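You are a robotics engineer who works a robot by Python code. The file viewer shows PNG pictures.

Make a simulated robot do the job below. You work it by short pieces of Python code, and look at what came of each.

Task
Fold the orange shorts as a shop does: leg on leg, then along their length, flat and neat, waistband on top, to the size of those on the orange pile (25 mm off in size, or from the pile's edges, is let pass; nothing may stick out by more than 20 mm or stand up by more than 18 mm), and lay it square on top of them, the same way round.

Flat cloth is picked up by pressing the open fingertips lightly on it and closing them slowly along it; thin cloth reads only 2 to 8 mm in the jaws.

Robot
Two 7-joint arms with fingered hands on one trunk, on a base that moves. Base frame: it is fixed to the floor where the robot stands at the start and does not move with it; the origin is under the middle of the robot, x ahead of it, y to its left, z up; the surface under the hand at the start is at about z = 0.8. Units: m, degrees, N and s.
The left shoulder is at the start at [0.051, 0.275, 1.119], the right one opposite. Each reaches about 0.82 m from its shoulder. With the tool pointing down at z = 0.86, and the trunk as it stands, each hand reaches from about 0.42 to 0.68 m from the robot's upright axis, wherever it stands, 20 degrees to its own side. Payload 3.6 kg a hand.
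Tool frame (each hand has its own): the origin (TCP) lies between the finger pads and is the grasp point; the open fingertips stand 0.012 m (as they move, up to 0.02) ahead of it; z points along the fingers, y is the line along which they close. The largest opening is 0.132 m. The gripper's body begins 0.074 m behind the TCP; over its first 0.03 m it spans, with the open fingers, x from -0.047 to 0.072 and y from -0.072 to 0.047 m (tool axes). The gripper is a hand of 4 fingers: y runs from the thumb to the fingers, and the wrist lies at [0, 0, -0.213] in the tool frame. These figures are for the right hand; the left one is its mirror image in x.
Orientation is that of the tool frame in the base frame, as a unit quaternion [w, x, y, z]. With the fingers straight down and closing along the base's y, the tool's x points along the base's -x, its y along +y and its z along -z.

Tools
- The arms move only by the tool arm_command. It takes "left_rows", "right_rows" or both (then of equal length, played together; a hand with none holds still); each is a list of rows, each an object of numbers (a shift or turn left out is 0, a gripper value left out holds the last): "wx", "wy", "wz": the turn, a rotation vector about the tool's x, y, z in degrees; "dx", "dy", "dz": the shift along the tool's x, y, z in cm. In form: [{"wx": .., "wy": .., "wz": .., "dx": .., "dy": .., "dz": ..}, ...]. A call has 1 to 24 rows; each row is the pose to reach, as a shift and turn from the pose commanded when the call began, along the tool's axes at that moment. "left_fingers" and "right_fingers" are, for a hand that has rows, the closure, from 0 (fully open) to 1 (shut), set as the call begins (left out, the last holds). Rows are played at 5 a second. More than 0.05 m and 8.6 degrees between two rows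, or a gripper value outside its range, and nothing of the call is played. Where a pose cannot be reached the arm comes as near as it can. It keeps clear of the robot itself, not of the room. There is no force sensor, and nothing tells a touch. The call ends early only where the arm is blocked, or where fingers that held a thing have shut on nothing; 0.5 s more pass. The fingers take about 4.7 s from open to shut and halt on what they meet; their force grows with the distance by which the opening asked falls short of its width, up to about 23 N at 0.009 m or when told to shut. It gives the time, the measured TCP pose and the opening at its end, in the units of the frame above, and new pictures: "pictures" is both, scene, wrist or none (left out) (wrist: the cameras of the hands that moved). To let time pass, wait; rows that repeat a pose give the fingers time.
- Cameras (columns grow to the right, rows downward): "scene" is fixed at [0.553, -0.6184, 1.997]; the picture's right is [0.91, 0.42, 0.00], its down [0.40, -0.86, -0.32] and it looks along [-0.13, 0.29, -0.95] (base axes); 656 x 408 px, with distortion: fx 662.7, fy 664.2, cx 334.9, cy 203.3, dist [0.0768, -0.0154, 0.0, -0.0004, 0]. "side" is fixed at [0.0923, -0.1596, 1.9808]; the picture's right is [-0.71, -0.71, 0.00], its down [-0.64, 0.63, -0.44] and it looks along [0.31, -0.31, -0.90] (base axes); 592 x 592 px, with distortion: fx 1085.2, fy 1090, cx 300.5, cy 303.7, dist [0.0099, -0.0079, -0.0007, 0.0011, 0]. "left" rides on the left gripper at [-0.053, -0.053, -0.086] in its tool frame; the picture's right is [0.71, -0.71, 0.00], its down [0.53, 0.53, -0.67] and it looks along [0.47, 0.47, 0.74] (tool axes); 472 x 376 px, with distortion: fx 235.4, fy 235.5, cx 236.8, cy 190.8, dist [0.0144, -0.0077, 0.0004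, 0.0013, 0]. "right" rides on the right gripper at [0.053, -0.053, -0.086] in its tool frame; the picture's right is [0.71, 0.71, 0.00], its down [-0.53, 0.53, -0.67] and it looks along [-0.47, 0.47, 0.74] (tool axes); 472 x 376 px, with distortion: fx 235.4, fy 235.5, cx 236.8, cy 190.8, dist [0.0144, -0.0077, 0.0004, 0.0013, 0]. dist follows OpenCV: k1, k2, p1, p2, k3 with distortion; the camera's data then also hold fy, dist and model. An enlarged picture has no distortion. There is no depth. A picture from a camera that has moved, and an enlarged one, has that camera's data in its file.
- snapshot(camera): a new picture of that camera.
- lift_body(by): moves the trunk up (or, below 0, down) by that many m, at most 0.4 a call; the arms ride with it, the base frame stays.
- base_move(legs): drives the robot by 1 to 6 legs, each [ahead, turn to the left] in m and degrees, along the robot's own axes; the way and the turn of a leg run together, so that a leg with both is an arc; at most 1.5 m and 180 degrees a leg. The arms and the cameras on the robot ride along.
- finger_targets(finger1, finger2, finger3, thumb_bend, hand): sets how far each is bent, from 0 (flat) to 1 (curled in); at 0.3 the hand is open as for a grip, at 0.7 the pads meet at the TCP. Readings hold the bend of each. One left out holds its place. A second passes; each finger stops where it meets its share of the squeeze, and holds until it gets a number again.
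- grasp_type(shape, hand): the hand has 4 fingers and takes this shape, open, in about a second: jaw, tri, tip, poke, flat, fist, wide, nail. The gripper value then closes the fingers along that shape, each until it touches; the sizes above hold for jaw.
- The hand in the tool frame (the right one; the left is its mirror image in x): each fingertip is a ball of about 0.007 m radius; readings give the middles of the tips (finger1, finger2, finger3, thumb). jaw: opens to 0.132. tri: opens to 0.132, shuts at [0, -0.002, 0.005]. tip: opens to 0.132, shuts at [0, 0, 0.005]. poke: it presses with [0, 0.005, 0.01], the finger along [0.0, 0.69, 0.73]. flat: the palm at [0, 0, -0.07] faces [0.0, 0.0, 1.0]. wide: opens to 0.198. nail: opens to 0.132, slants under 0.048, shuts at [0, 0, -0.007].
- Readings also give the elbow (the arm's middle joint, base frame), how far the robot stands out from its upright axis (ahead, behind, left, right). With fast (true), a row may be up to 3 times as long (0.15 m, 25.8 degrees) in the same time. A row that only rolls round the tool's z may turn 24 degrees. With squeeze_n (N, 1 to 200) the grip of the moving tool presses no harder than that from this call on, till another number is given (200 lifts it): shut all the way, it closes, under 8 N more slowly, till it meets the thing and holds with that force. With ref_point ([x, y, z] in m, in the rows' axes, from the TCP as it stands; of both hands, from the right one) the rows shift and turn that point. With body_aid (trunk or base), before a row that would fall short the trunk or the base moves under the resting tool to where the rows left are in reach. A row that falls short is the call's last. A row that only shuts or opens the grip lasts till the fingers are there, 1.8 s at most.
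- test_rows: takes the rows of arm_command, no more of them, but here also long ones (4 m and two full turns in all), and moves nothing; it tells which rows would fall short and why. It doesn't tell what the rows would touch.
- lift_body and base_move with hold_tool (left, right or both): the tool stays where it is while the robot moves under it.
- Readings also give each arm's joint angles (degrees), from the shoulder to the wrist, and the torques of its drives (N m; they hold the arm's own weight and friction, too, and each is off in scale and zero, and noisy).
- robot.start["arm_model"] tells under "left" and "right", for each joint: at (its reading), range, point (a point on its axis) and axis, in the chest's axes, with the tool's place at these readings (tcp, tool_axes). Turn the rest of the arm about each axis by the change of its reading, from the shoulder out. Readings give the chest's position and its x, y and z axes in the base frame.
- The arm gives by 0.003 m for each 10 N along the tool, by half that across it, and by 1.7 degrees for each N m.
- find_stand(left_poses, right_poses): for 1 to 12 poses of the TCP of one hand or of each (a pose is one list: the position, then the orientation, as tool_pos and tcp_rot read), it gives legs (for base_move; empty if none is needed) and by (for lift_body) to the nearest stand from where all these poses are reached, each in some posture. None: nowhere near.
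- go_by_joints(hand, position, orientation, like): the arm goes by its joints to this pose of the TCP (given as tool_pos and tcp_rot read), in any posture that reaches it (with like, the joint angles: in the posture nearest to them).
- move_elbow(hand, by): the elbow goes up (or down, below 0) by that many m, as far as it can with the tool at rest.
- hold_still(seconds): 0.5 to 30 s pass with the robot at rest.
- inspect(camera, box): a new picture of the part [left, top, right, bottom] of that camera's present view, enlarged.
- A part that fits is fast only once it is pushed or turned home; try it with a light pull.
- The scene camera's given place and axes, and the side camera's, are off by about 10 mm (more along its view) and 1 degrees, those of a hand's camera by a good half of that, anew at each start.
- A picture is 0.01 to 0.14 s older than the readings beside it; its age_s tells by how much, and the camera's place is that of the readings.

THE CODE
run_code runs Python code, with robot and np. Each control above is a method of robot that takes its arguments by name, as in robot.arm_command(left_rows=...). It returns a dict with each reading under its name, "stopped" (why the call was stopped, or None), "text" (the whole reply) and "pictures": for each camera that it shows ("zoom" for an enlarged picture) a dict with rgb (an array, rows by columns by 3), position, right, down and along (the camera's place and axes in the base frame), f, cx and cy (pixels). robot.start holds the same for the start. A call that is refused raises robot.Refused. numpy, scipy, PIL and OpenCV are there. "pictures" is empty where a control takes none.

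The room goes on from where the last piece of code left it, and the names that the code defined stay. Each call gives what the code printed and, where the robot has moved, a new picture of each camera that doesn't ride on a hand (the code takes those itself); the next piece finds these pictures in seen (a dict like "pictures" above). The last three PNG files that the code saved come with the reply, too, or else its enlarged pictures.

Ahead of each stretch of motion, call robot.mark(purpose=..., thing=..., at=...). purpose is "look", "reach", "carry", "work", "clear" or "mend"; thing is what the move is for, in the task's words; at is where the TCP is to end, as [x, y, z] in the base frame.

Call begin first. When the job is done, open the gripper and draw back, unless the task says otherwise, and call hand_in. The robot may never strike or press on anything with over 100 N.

Request:
begin()

```text
The code runs in /workdir/runs/start0.
time_s: 0.0
left_tool_pos: [0.3512, -0.0481, 1.0291]
left_tcp_rot: [-0.002, 0.001, 1.0, 0.003]
left_gripper_width: 0.1319
left_shape: jaw
left_bend: [0.3, 0.3, 0.3, 0.3]
left_fingertips: [[-0.0732, -0.0005, 0.0045], [0.0006, 0.0732, 0.0044], [0.0734, 0.0002, 0.0053], [-0.0002, -0.0725, 0.0048]]
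left_joint angles: [102.9, 18.4, -60.2, 92.0, -79.3, 102.3, 6.8]
left_joint torques: [11.61, 4.32, 5.67, -1.84, -0.01, -0.13, 0.04]
left_elbow: [0.3559, 0.233, 1.1789]
right_tool_pos: [0.3176, -0.4829, 1.1008]
right_tcp_rot: [0.004, 0.001, 1.0, -0.001]
right_gripper_width: 0.1319
right_shape: jaw
right_bend: [0.3, 0.3, 0.3, 0.3]
right_fingertips: [[0.0728, 0.0003, 0.0048], [0.0, 0.0727, 0.0042], [-0.0725, 0.0003, 0.0046], [0.0, -0.0736, 0.0047]]
right_joint angles: [30.1, 120.9, -10.1, 107.4, -56.2, 97.3, 108.8]
right_joint torques: [5.61, 9.67, 4.23, -1.68, -0.07, 0.04, 0.06]
right_elbow: [0.039, -0.55, 1.26]
trunk travel left (down, up): [-0.374, 0.302]
robot x, y, heading: [-0.0011, -0.0002, -0.0]
stands out: [0.43, 0.26, 0.34, 0.62]
chest position: [0.0112, -0.0, 1.0963]
chest axes: [[0.9987, -0.0001, -0.0507], [0.0001, 1.0, 0.0001], [0.0507, -0.0001, 0.9987]]
at 0 s; pictures: scene, side
```

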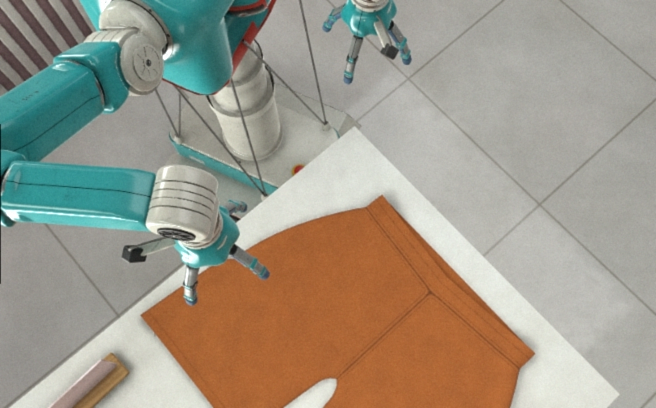

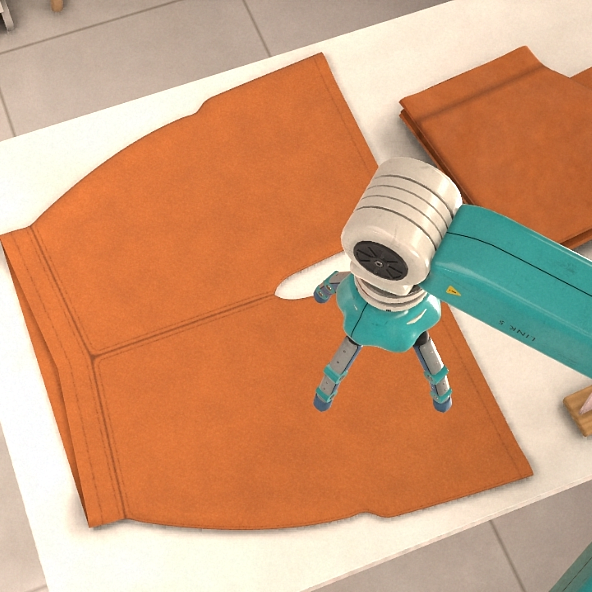

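```python
import numpy as np, cv2, json
from PIL import Image
print(robot.start.keys())
for k,v in robot.start.items():
    if k not in('pictures','text'): print(k, v)
for c,p in robot.start['pictures'].items():
    print(c,{k:v for k,v in p.items() if k!='rgb'})
L=robot.snapshot(camera='left'); R=robot.snapshot(camera='right')
for r,c in((L,'left'),(R,'right')):
    p=r['pictures'][c]; print(c,{k:v for k,v in p.items() if k!='rgb'})
    Image.fromarray(p['rgb']).resize((944,752),Image.LANCZOS).save(f'{c}.png')
```

```text
dict_keys(['stopped', 'text', 'time_s', 'left_tool_pos', 'left_tcp_rot', 'left_gripper_width', 'left_shape', 'left_bend', 'left_fingertips', 'left_joint angles', 'left_joint torques', 'left_elbow', 'right_tool_pos', 'right_tcp_rot', 'right_gripper_width', 'right_shape', 'right_bend', 'right_fingertips', 'right_joint angles', 'right_joint torques', 'right_elbow', 'trunk travel left (down, up)', 'robot x, y, heading', 'stands out', 'chest position', 'chest axes', 'pictures', 'arm_model'])
stopped None
time_s 0.0
left_tool_pos [0.3512, -0.0481, 1.0291]
left_tcp_rot [-0.002, 0.001, 1.0, 0.003]
left_gripper_width 0.1319
left_shape jaw
left_bend [0.3, 0.3, 0.3, 0.3]
left_fingertips [[-0.0732, -0.0005, 0.0045], [0.0006, 0.0732, 0.0044], [0.0734, 0.0002, 0.0053], [-0.0002, -0.0725, 0.0048]]
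left_joint angles [102.9, 18.4, -60.2, 92.0, -79.3, 102.3, 6.8]
left_joint torques [11.61, 4.32, 5.67, -1.84, -0.01, -0.13, 0.04]
left_elbow [0.3559, 0.233, 1.1789]
right_tool_pos [0.3176, -0.4829, 1.1008]
right_tcp_rot [0.004, 0.001, 1.0, -0.001]
right_gripper_width 0.1319
right_shape jaw
right_bend [0.3, 0.3, 0.3, 0.3]
right_fingertips [[0.0728, 0.0003, 0.0048], [0.0, 0.0727, 0.0042], [-0.0725, 0.0003, 0.0046], [0.0, -0.0736, 0.0047]]
right_joint angles [30.1, 120.9, -10.1, 107.4, -56.2, 97.3, 108.8]
right_joint torques [5.61, 9.67, 4.23, -1.68, -0.07, 0.04, 0.06]
right_elbow [0.039, -0.55, 1.26]
trunk travel left (down, up) [-0.374, 0.302]
robot x, y, heading [-0.0011, -0.0002, -0.0]
stands out [0.43, 0.26, 0.34, 0.62]
chest position [0.0112, -0.0, 1.0963]
chest axes [[0.9987, -0.0001, -0.0507], [0.0001, 1.0, 0.0001], [0.0507, -0.0001, 0.9987]]
arm_model {'left': {'at': [102.87, 18.39, -60.23, 91.96, -79.31, 102.33, 6.81], 'range': [[-66.0, 170.0], [-23.0, 147.0], [-147.0, 147.0], [2.0, 144.0], [-164.0, 164.0], [-115.0, 115.0], [-172.0, 172.0]], 'point': [[0.0191, 0.2147, 0.0015], [0.0387, 0.2754, 0.0249], [0.1299, 0.2711, 0.0455], [0.3401, 0.2328, 0.0996], [0.3567, 0.141, 0.1248], [0.332, -0.0492, 0.1644], [0.3346, -0.0489, 0.1095]], 'axis': [[0.0002, -0.9554, -0.2955], [-0.2234, -0.288, 0.9312], [-0.9745, 0.0457, -0.2196], [0.2042, -0.2249, -0.9528], [0.1263, 0.9712, -0.2021], [0.9918, -0.1194, 0.0461], [-0.0471, -0.0059, 0.9989]], 'slides': [False, False, False, False, False, False, False], 'tcp': [0.342, -0.048, -0.0482], 'tool_axes': [[-0.9989, 0.0009, -0.0471], [0.0006, 1.0, 0.0059], [0.0471, 0.0059, -0.9989]]}, 'right': {'at': [30.08, 120.95, -10.1, 107.4, -56.24, 97.33, 108.82], 'range': [[-66.0, 170.0], [-23.0, 147.0], [-147.0, 147.0], [2.0, 144.0], [-164.0,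 164.0], [-115.0, 115.0], [-172.0, 172.0]], 'point': [[0.0191, -0.2145, 0.0015], [0.0292, -0.2817, 0.0041], [0.018, -0.3629, 0.0494], [0.0192, -0.5504, 0.165], [0.1098, -0.5446, 0.1983], [0.2919, -0.4822, 0.2342], [0.2952, -0.4823, 0.1793]], 'axis': [[-0.0002, -0.9553, 0.2956], [-0.865, -0.1481, -0.4794], [-0.1196, -0.8671, 0.4836], [-0.3281, 0.4943, 0.805], [0.9299, 0.3189, 0.1832], [-0.3205, 0.947, -0.0217], [0.0603, -0.0025, -0.9982]], 'slides': [False, False, False, False, False, False, False], 'tcp': [0.3047, -0.4827, 0.0217], 'tool_axes': [[-0.9982, 0.0014, -0.0603], [0.0016, 1.0, -0.0024], [0.0603, -0.0025, -0.9982]]}}
scene {'position': array([ 0.553 , -0.6184,  1.997 ]), 'right': array([0.9058, 0.4236, 0.    ]), 'down': array([ 0.4017, -0.8589, -0.3176]), 'along': array([-0.1345,  0.2877, -0.9482]), 'f': 662.7, 'cx': 334.9, 'cy': 203.3, 'fy': 664.2, 'dist': array([ 0.0768, -0.0154,  0.    , -0.0004,  0.    ]), 'model': 'radial', 'age_s': 0.105}
right {'position': array([ 0.2636, -0.5362,  1.1869]), 'right': array([-0.7057,  0.7085, -0.0076]), 'down': array([0.5215, 0.5267, 0.6713]), 'along': array([ 0.4797,  0.4698, -0.7412]), 'f': 235.4, 'cx': 236.8, 'cy': 190.8, 'fy': 235.5, 'dist': array([ 0.0144, -0.0077,  0.0004,  0.0013,  0.    ]), 'model': 'radial', 'age_s': 0.115}
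left {'position': array([ 0.4045, -0.1019,  1.1145]), 'right': array([-7.080e-01, -7.062e-01, -7.000e-04]), 'down': array([-0.522 ,  0.5226,  0.6741]), 'along': array([-0.4757,  0.4775, -0.7387]), 'f': 235.4, 'cx': 236.8, 'cy': 190.8, 'fy': 235.5, 'dist': array([ 0.0144, -0.0077,  0.0004,  0.0013,  0.    ]), 'model': 'radial', 'age_s': 0.125}
side {'position': array([ 0.0923, -0.1596,  1.9808]), 'right': array([-0.7058, -0.7085,  0.    ]), 'down': array([-0.6351,  0.6327, -0.4431]), 'along': array([ 0.3139, -0.3127, -0.8965]), 'f': 1085.2, 'cx': 300.5, 'cy': 303.7, 'fy': 1090.0, 'dist': array([ 0.0099, -0.0079, -0.0007,  0.0011,  0.    ]), 'model': 'radial', 'age_s': 0.123}
left {'position': array([ 0.4045, -0.1019,  1.1145]), 'right': array([-7.080e-01, -7.062e-01, -7.000e-04]), 'down': array([-0.522 ,  0.5226,  0.6741]), 'along': array([-0.4757,  0.4775, -0.7387]), 'f': 235.4, 'cx': 236.8, 'cy': 190.8, 'fy': 235.5, 'dist': array([ 0.0144, -0.0077,  0.0004,  0.0013,  0.    ]), 'model': 'radial', 'age_s': 0.125}
right {'position': array([ 0.2636, -0.5362,  1.1869]), 'right': array([-0.7057,  0.7085, -0.0076]), 'down': array([0.5215, 0.5267, 0.6713]), 'along': array([ 0.4797,  0.4698, -0.7412]), 'f': 235.4, 'cx': 236.8, 'cy': 190.8, 'fy': 235.5, 'dist': array([ 0.0144, -0.0077,  0.0004,  0.0013,  0.    ]), 'model': 'radial', 'age_s': 0.115}
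at 0 s; pictures: left.png, right.png
```

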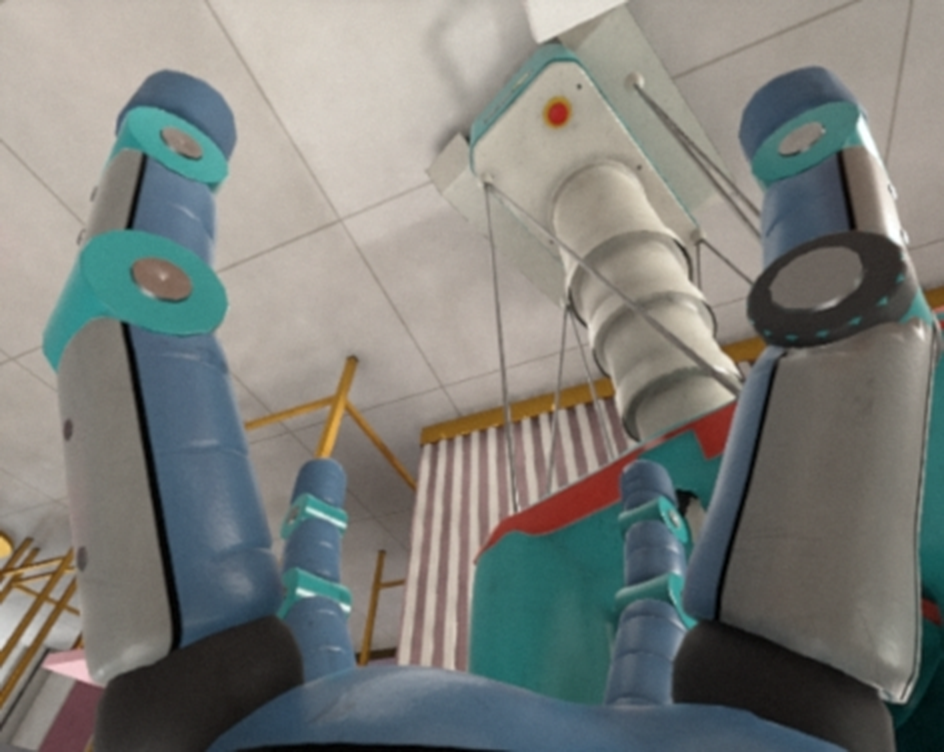

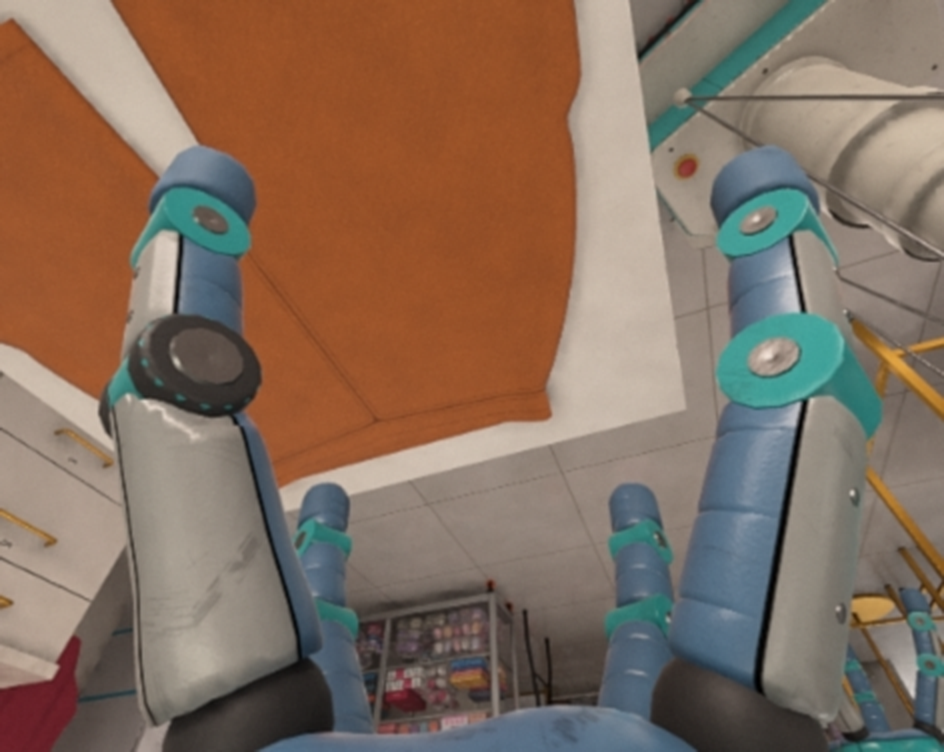

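```python
from scipy.spatial.transform import Rotation as Rot
def KD(p):
    K=np.array([[p['f'],0,p['cx']],[0,p.get('fy',p['f']),p['cy']],[0,0,1.]])
    D=np.array(p['dist'],float) if p.get('dist') is not None else np.zeros(5)
    return K,D
def RM(p): return np.array([p['right'],p['down'],p['along']],float)
def proj(p,P):
    P=np.asarray(P,float).reshape(-1,3); K,D=KD(p)
    c=(P-p['position'])@RM(p).T
    x=c[:,0]/c[:,2]; y=c[:,1]/c[:,2]; r2=x*x+y*y
    k1,k2,p1,p2,k3=D
    s=1+k1*r2+k2*r2**2+k3*r2**3
    xd=x*s+2*p1*x*y+p2*(r2+2*x*x); yd=y*s+p1*(r2+2*y*y)+2*p2*x*y
    uv=np.stack([K[0,0]*xd+K[0,2],K[1,1]*yd+K[1,2]],1)
    uv[(c[:,2]<0.01)|(r2>3.5)]=-1e4
    return uv
def ray(p,uv):
    K,D=KD(p); uv=np.asarray(uv,float).reshape(-1,1,2)
    n=cv2.undistortPoints(uv,K,D).reshape(-1,2)
    d=np.c_[n,np.ones(len(n))]@np.linalg.inv(RM(p)).T
    return d/np.linalg.norm(d,axis=1,keepdims=True)
def onz(p,uv,z):
    d=ray(p,uv); t=(z-p['position'][2])/d[:,2]
    return p['position']+d*t[:,None]
def tri(obs):
    A=np.zeros((3,3));b=np.zeros(3);L=[]
    for p,uv in obs:
        d=ray(p,uv)[0];M=np.eye(3)-np.outer(d,d);A+=M;b+=M@p['position'];L.append((M,p['position']))
    X=np.linalg.solve(A,b)
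    return X,[round(float(np.linalg.norm(M@(X-o))),4) for M,o in L]
def ortho(p,z,xr=(0.0,1.1),yr=(-1.2,0.0),res=0.001,grid=0.1,name=None):
    # picture: up = +x, left = +y
    xs=np.arange(xr[1],xr[0],-res); ys=np.arange(yr[1],yr[0],-res)
    X,Y=np.meshgrid(xs,ys,indexing='ij')
    uv=proj(p,np.stack([X.ravel(),Y.ravel(),np.full(X.size,z)],1)).reshape(X.shape+(2,)).astype(np.float32)
    im=cv2.remap(np.ascontiguousarray(p['rgb']),uv[...,0],uv[...,1],cv2.INTER_CUBIC)
    if grid:
        for x in np.arange(np.ceil(xr[0]/grid)*grid,xr[1],grid):
            r=int(round((xr[1]-x)/res)); cv2.line(im,(0,r),(im.shape[1],r),(0,90,255),1); cv2.putText(im,f'{x:.2f}',(2,r-2),0,0.45,(0,0,255),1)
        for y in np.arange(np.ceil(yr[0]/grid)*grid,yr[1],grid):
            c=int(round((yr[1]-y)/res)); cv2.line(im,(c,0),(c,im.shape[0]),(0,90,255),1); cv2.putText(im,f'{y:.2f}',(c+2,12),0,0.45,(0,0,255),1)
    if name: Image.fromarray(im).save(name)
    return im
S0=robot.start['pictures']
ortho(S0['scene'],0.8,(0,1.1),(-1.2,0.0),name='o_scene.png')
ortho(S0['side'],0.8,(0,1.1),(-1.2,0.0),name='o_side.png')
ortho(R['pictures']['right'],0.8,(0,1.1),(-1.2,0.0),name='o_right.png');
```

```text
at 0 s; pictures: o_scene.png, o_side.png, o_right.png
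```

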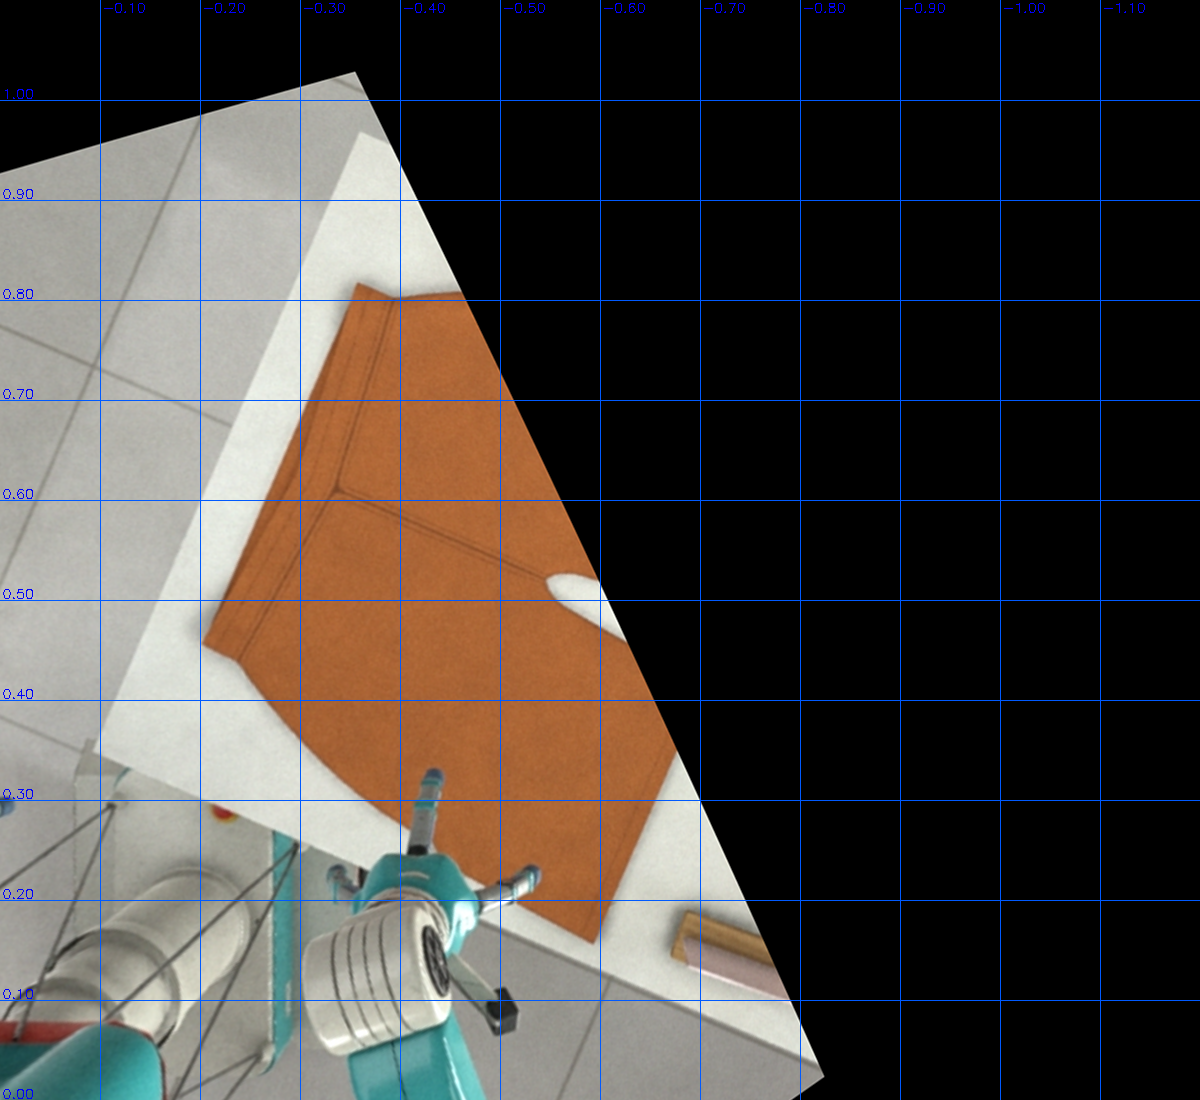

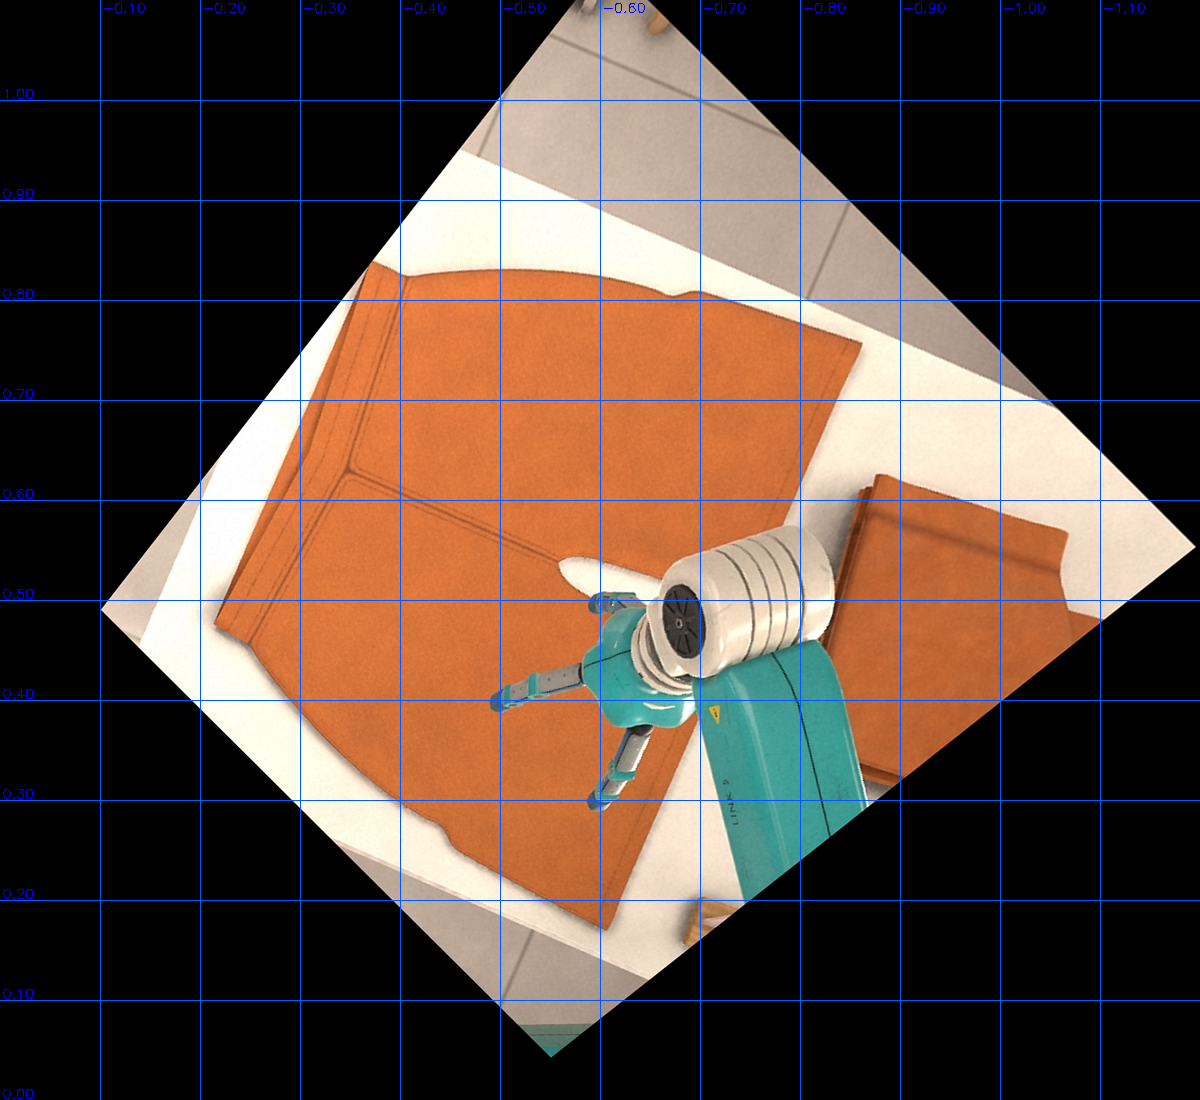

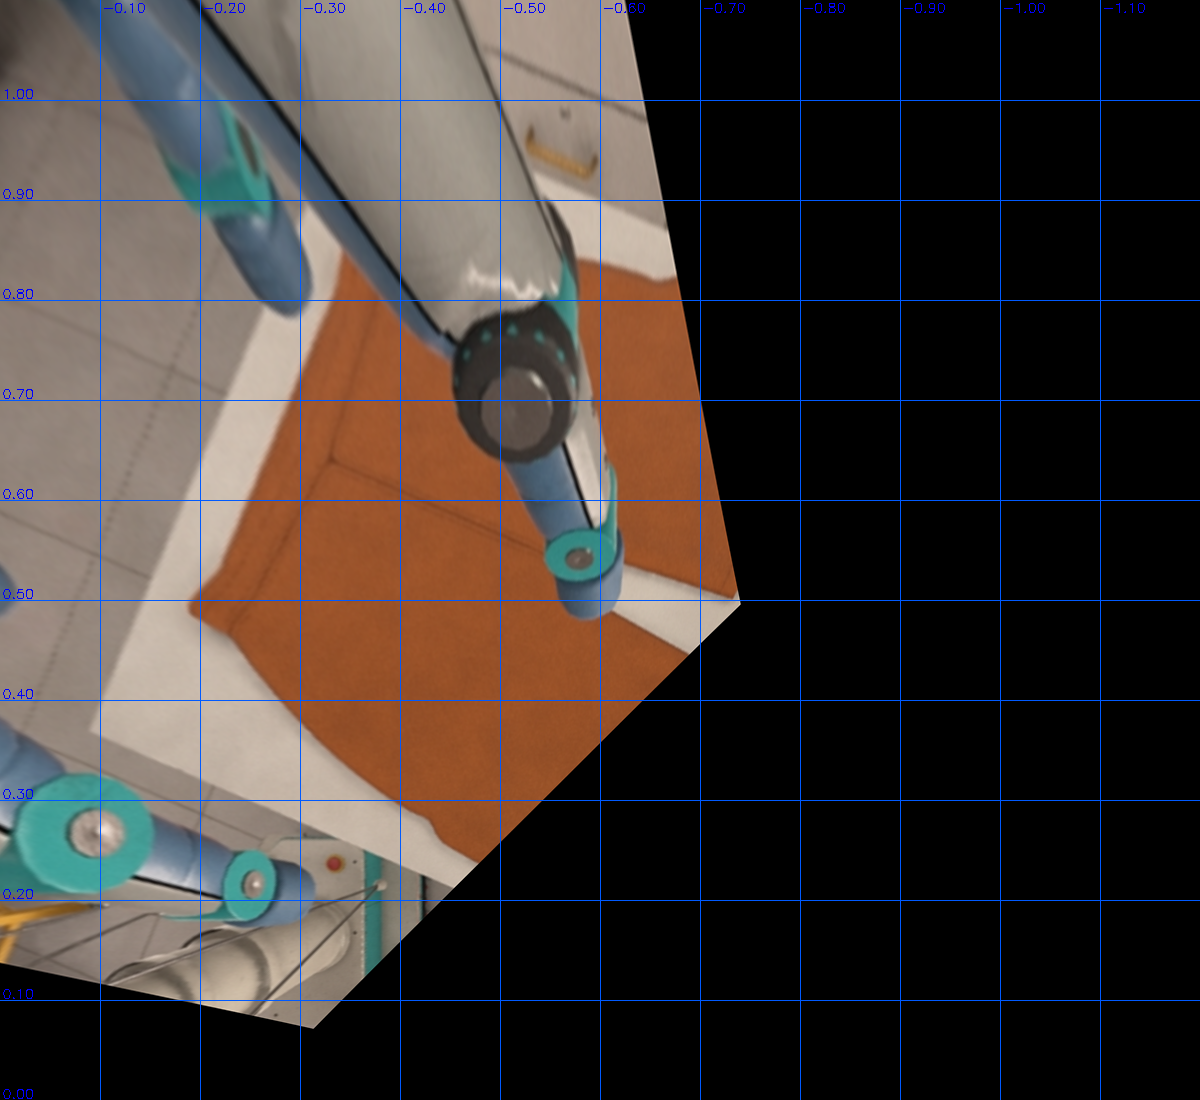

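```python
z1=robot.inspect(camera='side',box=[380,20,592,270])
z2=robot.inspect(camera='side',box=[0,200,200,560])
z3=robot.inspect(camera='side',box=[380,70,470,190])
for z in (z1,z2,z3):
    p=z['pictures']['zoom'];print(p['rgb'].shape,{k:v for k,v in p.items() if k!='rgb'})
```

```text
(592, 592, 3) {'position': array([ 0.0923, -0.1596,  1.9808]), 'right': array([-0.7058, -0.7085,  0.    ]), 'down': array([-0.6351,  0.6327, -0.4431]), 'along': array([ 0.3139, -0.3127, -0.8965]), 'f': 2584.4, 'cx': -128.3, 'cy': 671.5, 'age_s': 0.123}
(592, 592, 3) {'position': array([ 0.0923, -0.1596,  1.9808]), 'right': array([-0.7058, -0.7085,  0.    ]), 'down': array([-0.6351,  0.6327, -0.4431]), 'along': array([ 0.3139, -0.3127, -0.8965]), 'f': 1792.2, 'cx': 499.3, 'cy': 170.3, 'age_s': 0.123}
(592, 592, 3) {'position': array([ 0.0923, -0.1596,  1.9808]), 'right': array([-0.7058, -0.7085,  0.    ]), 'down': array([-0.6351,  0.6327, -0.4431]), 'along': array([ 0.3139, -0.3127, -0.8965]), 'f': 5384.1, 'cx': -321.0, 'cy': 1152.9, 'age_s': 0.123}
at 0 s; pictures: 004_zoom.png, 005_zoom.png, 006_zoom.png
```

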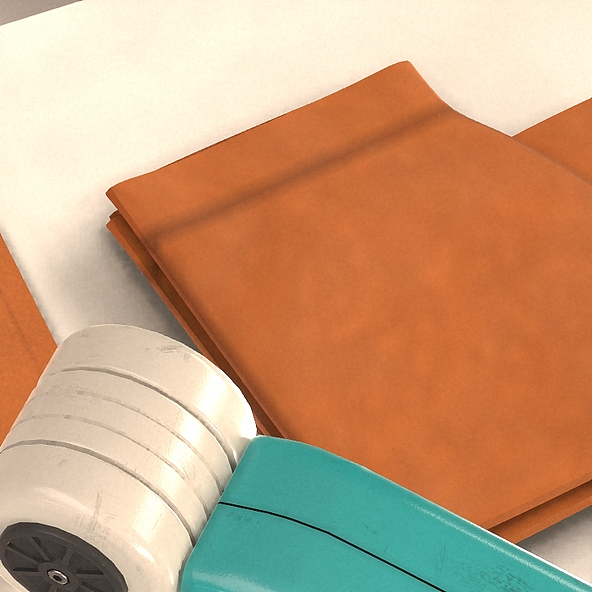

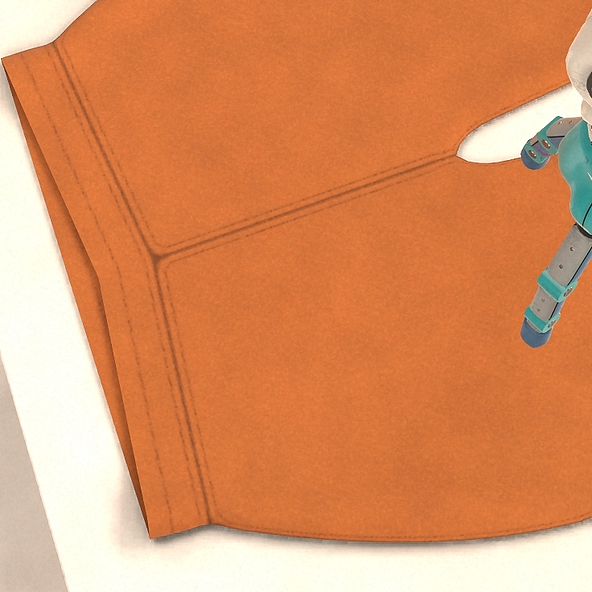

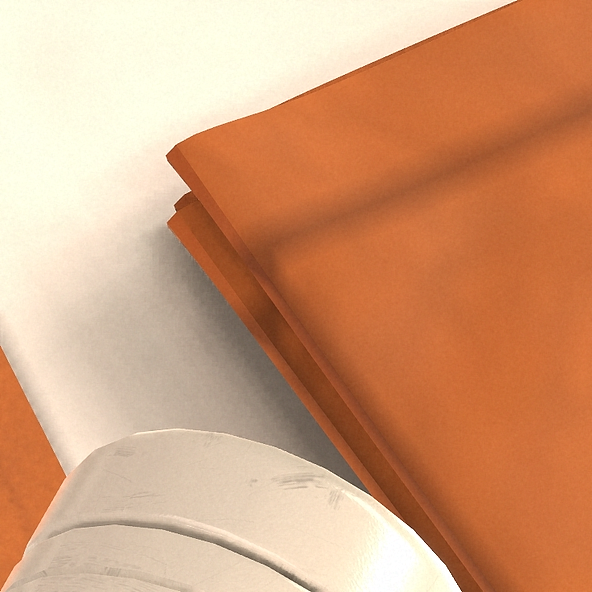

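```python
za=robot.inspect(camera='scene',box=[150,0,400,230])
zb=robot.inspect(camera='scene',box=[110,170,290,320])
zc=robot.inspect(camera='side',box=[290,250,470,430])
def tips(r,h):
    q=r[h+'_tcp_rot'];Rm=Rot.from_quat([q[1],q[2],q[3],q[0]]).as_matrix()
    return np.array(r[h+'_tool_pos'])+np.array(r[h+'_fingertips'])@Rm.T
for n,z in (('a',za),('b',zb),('c',zc)):
    p=z['pictures']['zoom'];im=p['rgb'].copy()
    for h in('left','right'):
        for uv in proj(p,tips(robot.start,h)):
            if abs(uv).max()<3000: cv2.circle(im,(int(uv[0]),int(uv[1])),3,(255,0,0),-1)
        print(n,h,proj(p,tips(robot.start,h)).round(1).tolist())
    Image.fromarray(cv2.resize(im,None,fx=2,fy=2,interpolation=cv2.INTER_CUBIC)).save(f'z{n}.png')
```

```text
a left [[570.5, 111.7], [529.4, 20.0], [427.1, 52.7], [465.9, 144.9]]
a right [[151.7, 422.0], [277.0, 379.5], [317.2, 499.5], [187.3, 546.6]]
b left [[903.6, -292.9], [841.0, -432.9], [684.6, -383.0], [743.9, -242.2]]
b right [[264.1, 180.9], [455.5, 116.0], [516.9, 299.2], [318.5, 371.1]]
c left [[-1171.1, 1267.5], [-1236.8, 1703.6], [-817.6, 1705.0], [-776.2, 1272.2]]
c right [[493.3, 522.4], [104.3, 518.6], [102.3, 170.1], [476.6, 169.1]]
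at 0 s; pictures: za.png, zb.png, zc.png
```

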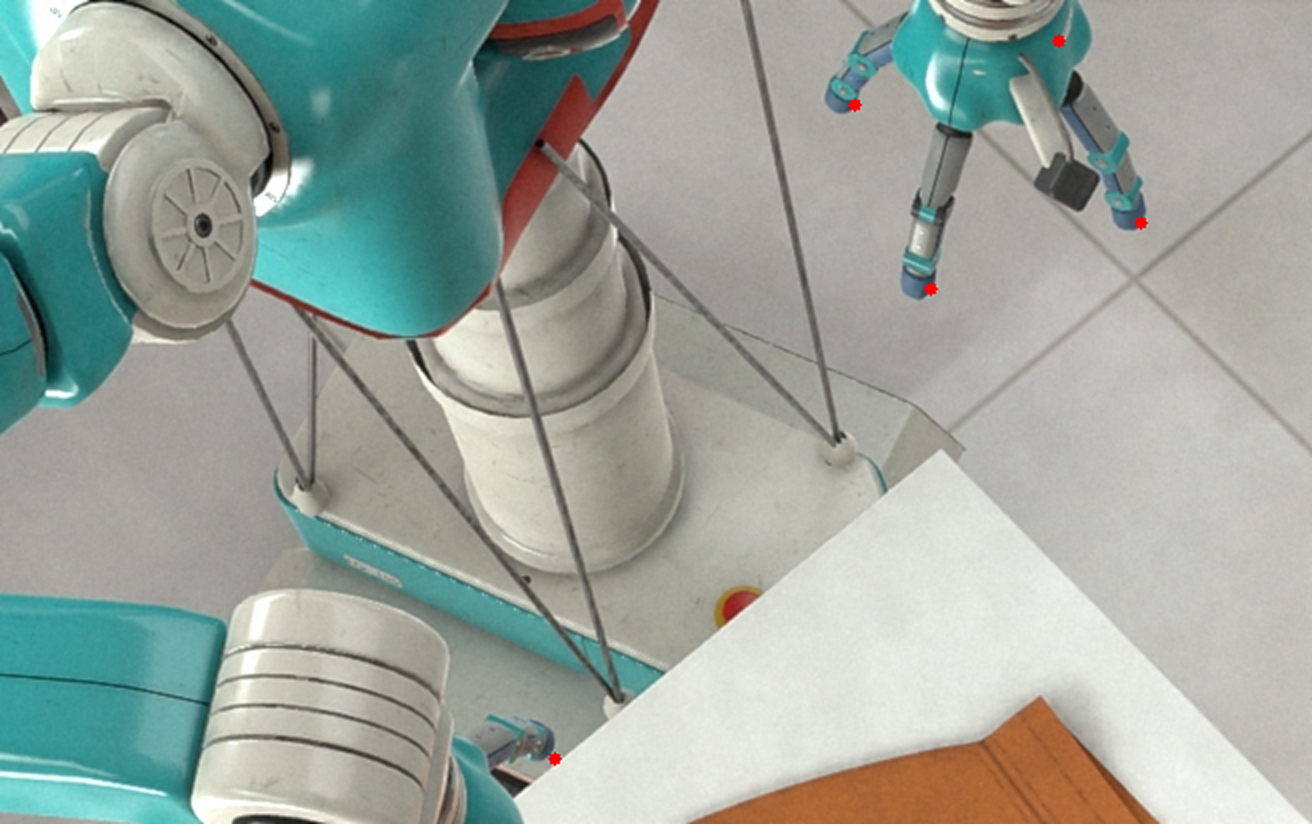

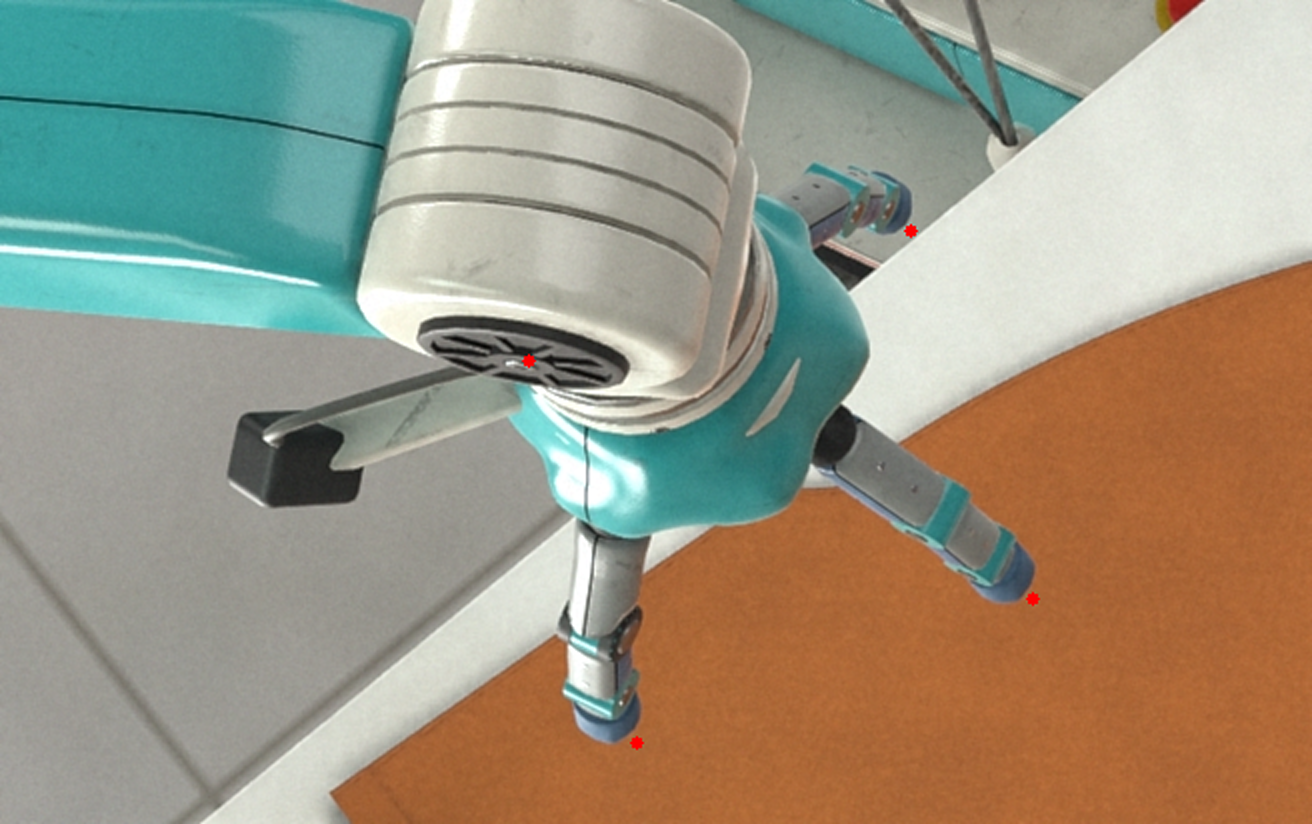

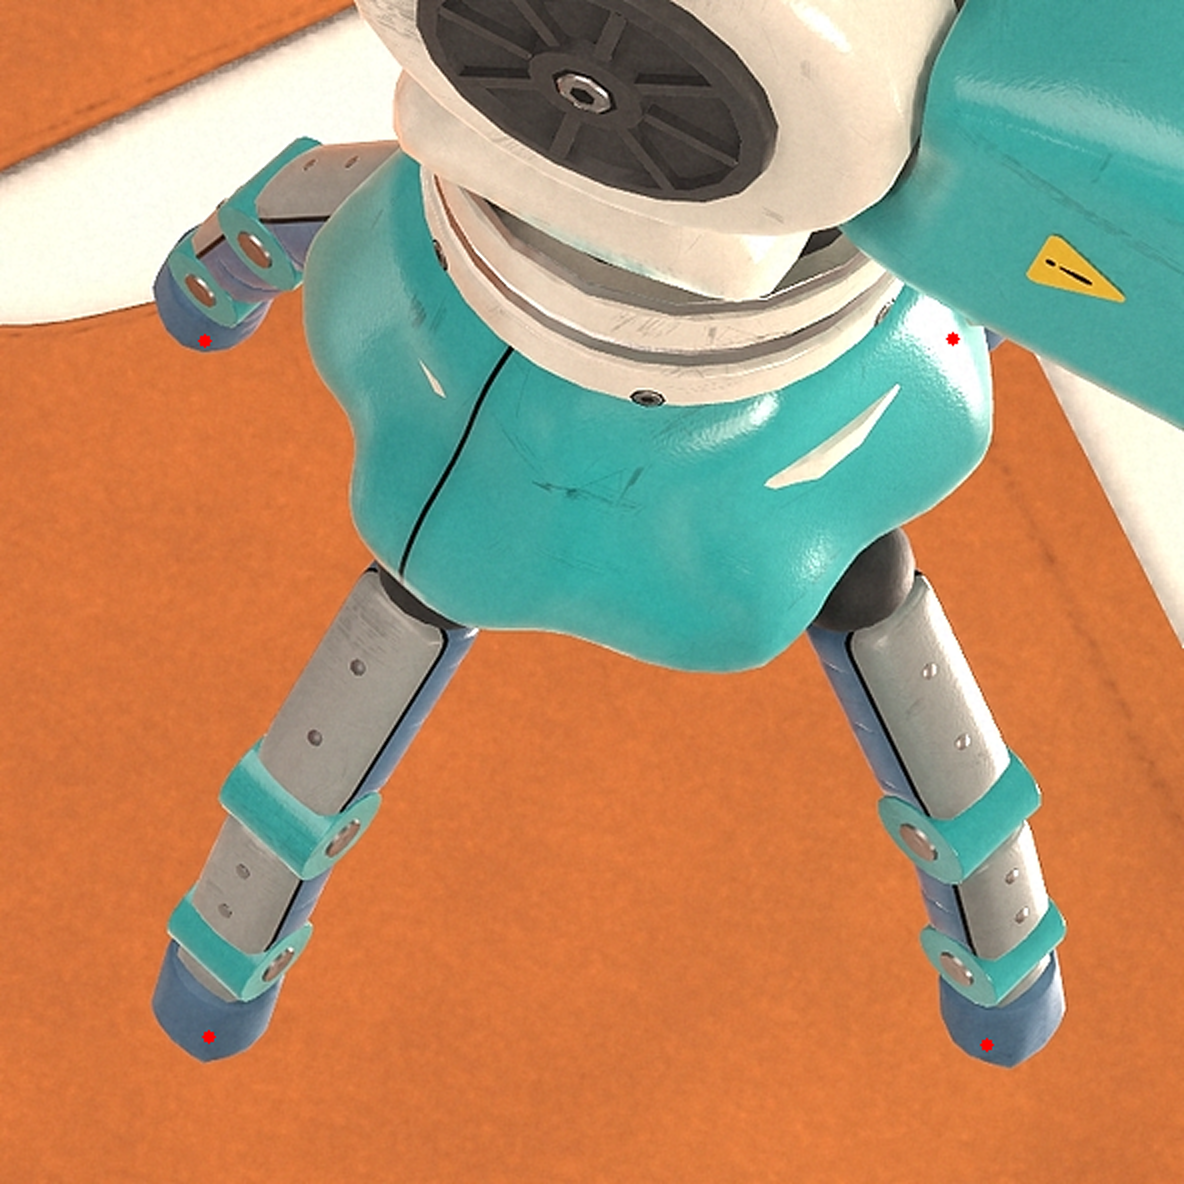

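```python
def quat(Rm):
    q=Rot.from_matrix(Rm).as_quat(); return [float(q[3]),float(q[0]),float(q[1]),float(q[2])]
def mat(q): return Rot.from_quat([q[1],q[2],q[3],q[0]]).as_matrix()
DOWN=np.diag([-1.,1,-1])
def Rz(a): return Rot.from_euler('z',a,degrees=True).as_matrix()
def Ry(a): return Rot.from_euler('y',a,degrees=True).as_matrix()
def Rx(a): return Rot.from_euler('x',a,degrees=True).as_matrix()
for tilt in (0,-30):
  for x in (0.55,0.6,0.65,0.7,0.75,0.8,0.85,0.9):
    Rm=Ry(tilt)@DOWN
    r=robot.find_stand(left_poses=[[x,0.24,0.805]+quat(Rm)],right_poses=[[x,-0.24,0.805]+quat(Rm)])
    print(tilt,x,r['text'])
print({k:v for k,v in r.items()})
```

```text
0 0.55 legs: [[0.075, 0.0]]
by: 0.0
0 0.6 legs: [[0.075, 0.0]]
by: -0.1
0 0.65 legs: [[0.0, 45.0], [0.2121, 0.0], [0.0, -45.0]]
by: -0.1
0 0.7 legs: [[0.0, 33.7], [0.2704, 0.0], [0.0, -33.7]]
by: 0.0
0 0.75 legs: [[0.0, 26.6], [0.3354, 0.0], [0.0, -26.6]]
by: 0.0
0 0.8 legs: [[0.0, 26.6], [0.3354, 0.0], [0.0, -26.6]]
by: -0.1
0 0.85 legs: [[0.0, 21.8], [0.4039, 0.0], [0.0, -21.8]]
by: 0.0
0 0.9 legs: [[0.0, 18.4], [0.4743, 0.0], [0.0, -18.4]]
by: 0.0
-30 0.55 legs: []
by: 0.0
-30 0.6 legs: []
by: 0.0
-30 0.65 legs: [[0.075, 0.0]]
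by: 0.0
-30 0.7 legs: [[0.075, 0.0]]
by: -0.1
-30 0.75 legs: [[0.0, 45.0], [0.2121, 0.0], [0.0, -45.0]]
by: -0.1
-30 0.8 legs: [[0.0, 33.7], [0.2704, 0.0], [0.0, -33.7]]
by: 0.0
-30 0.85 legs: [[0.0, 26.6], [0.3354, 0.0], [0.0, -26.6]]
by: 0.0
-30 0.9 legs: [[0.0, 26.6], [0.3354, 0.0], [0.0, -26.6]]
by: -0.1
{'stopped': None, 'text': 'legs: [[0.0, 26.6], [0.3354, 0.0], [0.0, -26.6]]\nby: -0.1', 'legs': [[0.0, 26.6], [0.3354, 0.0], [0.0, -26.6]], 'by': -0.1, 'pictures': {}}
at 0 s; pictures: scene, side
```

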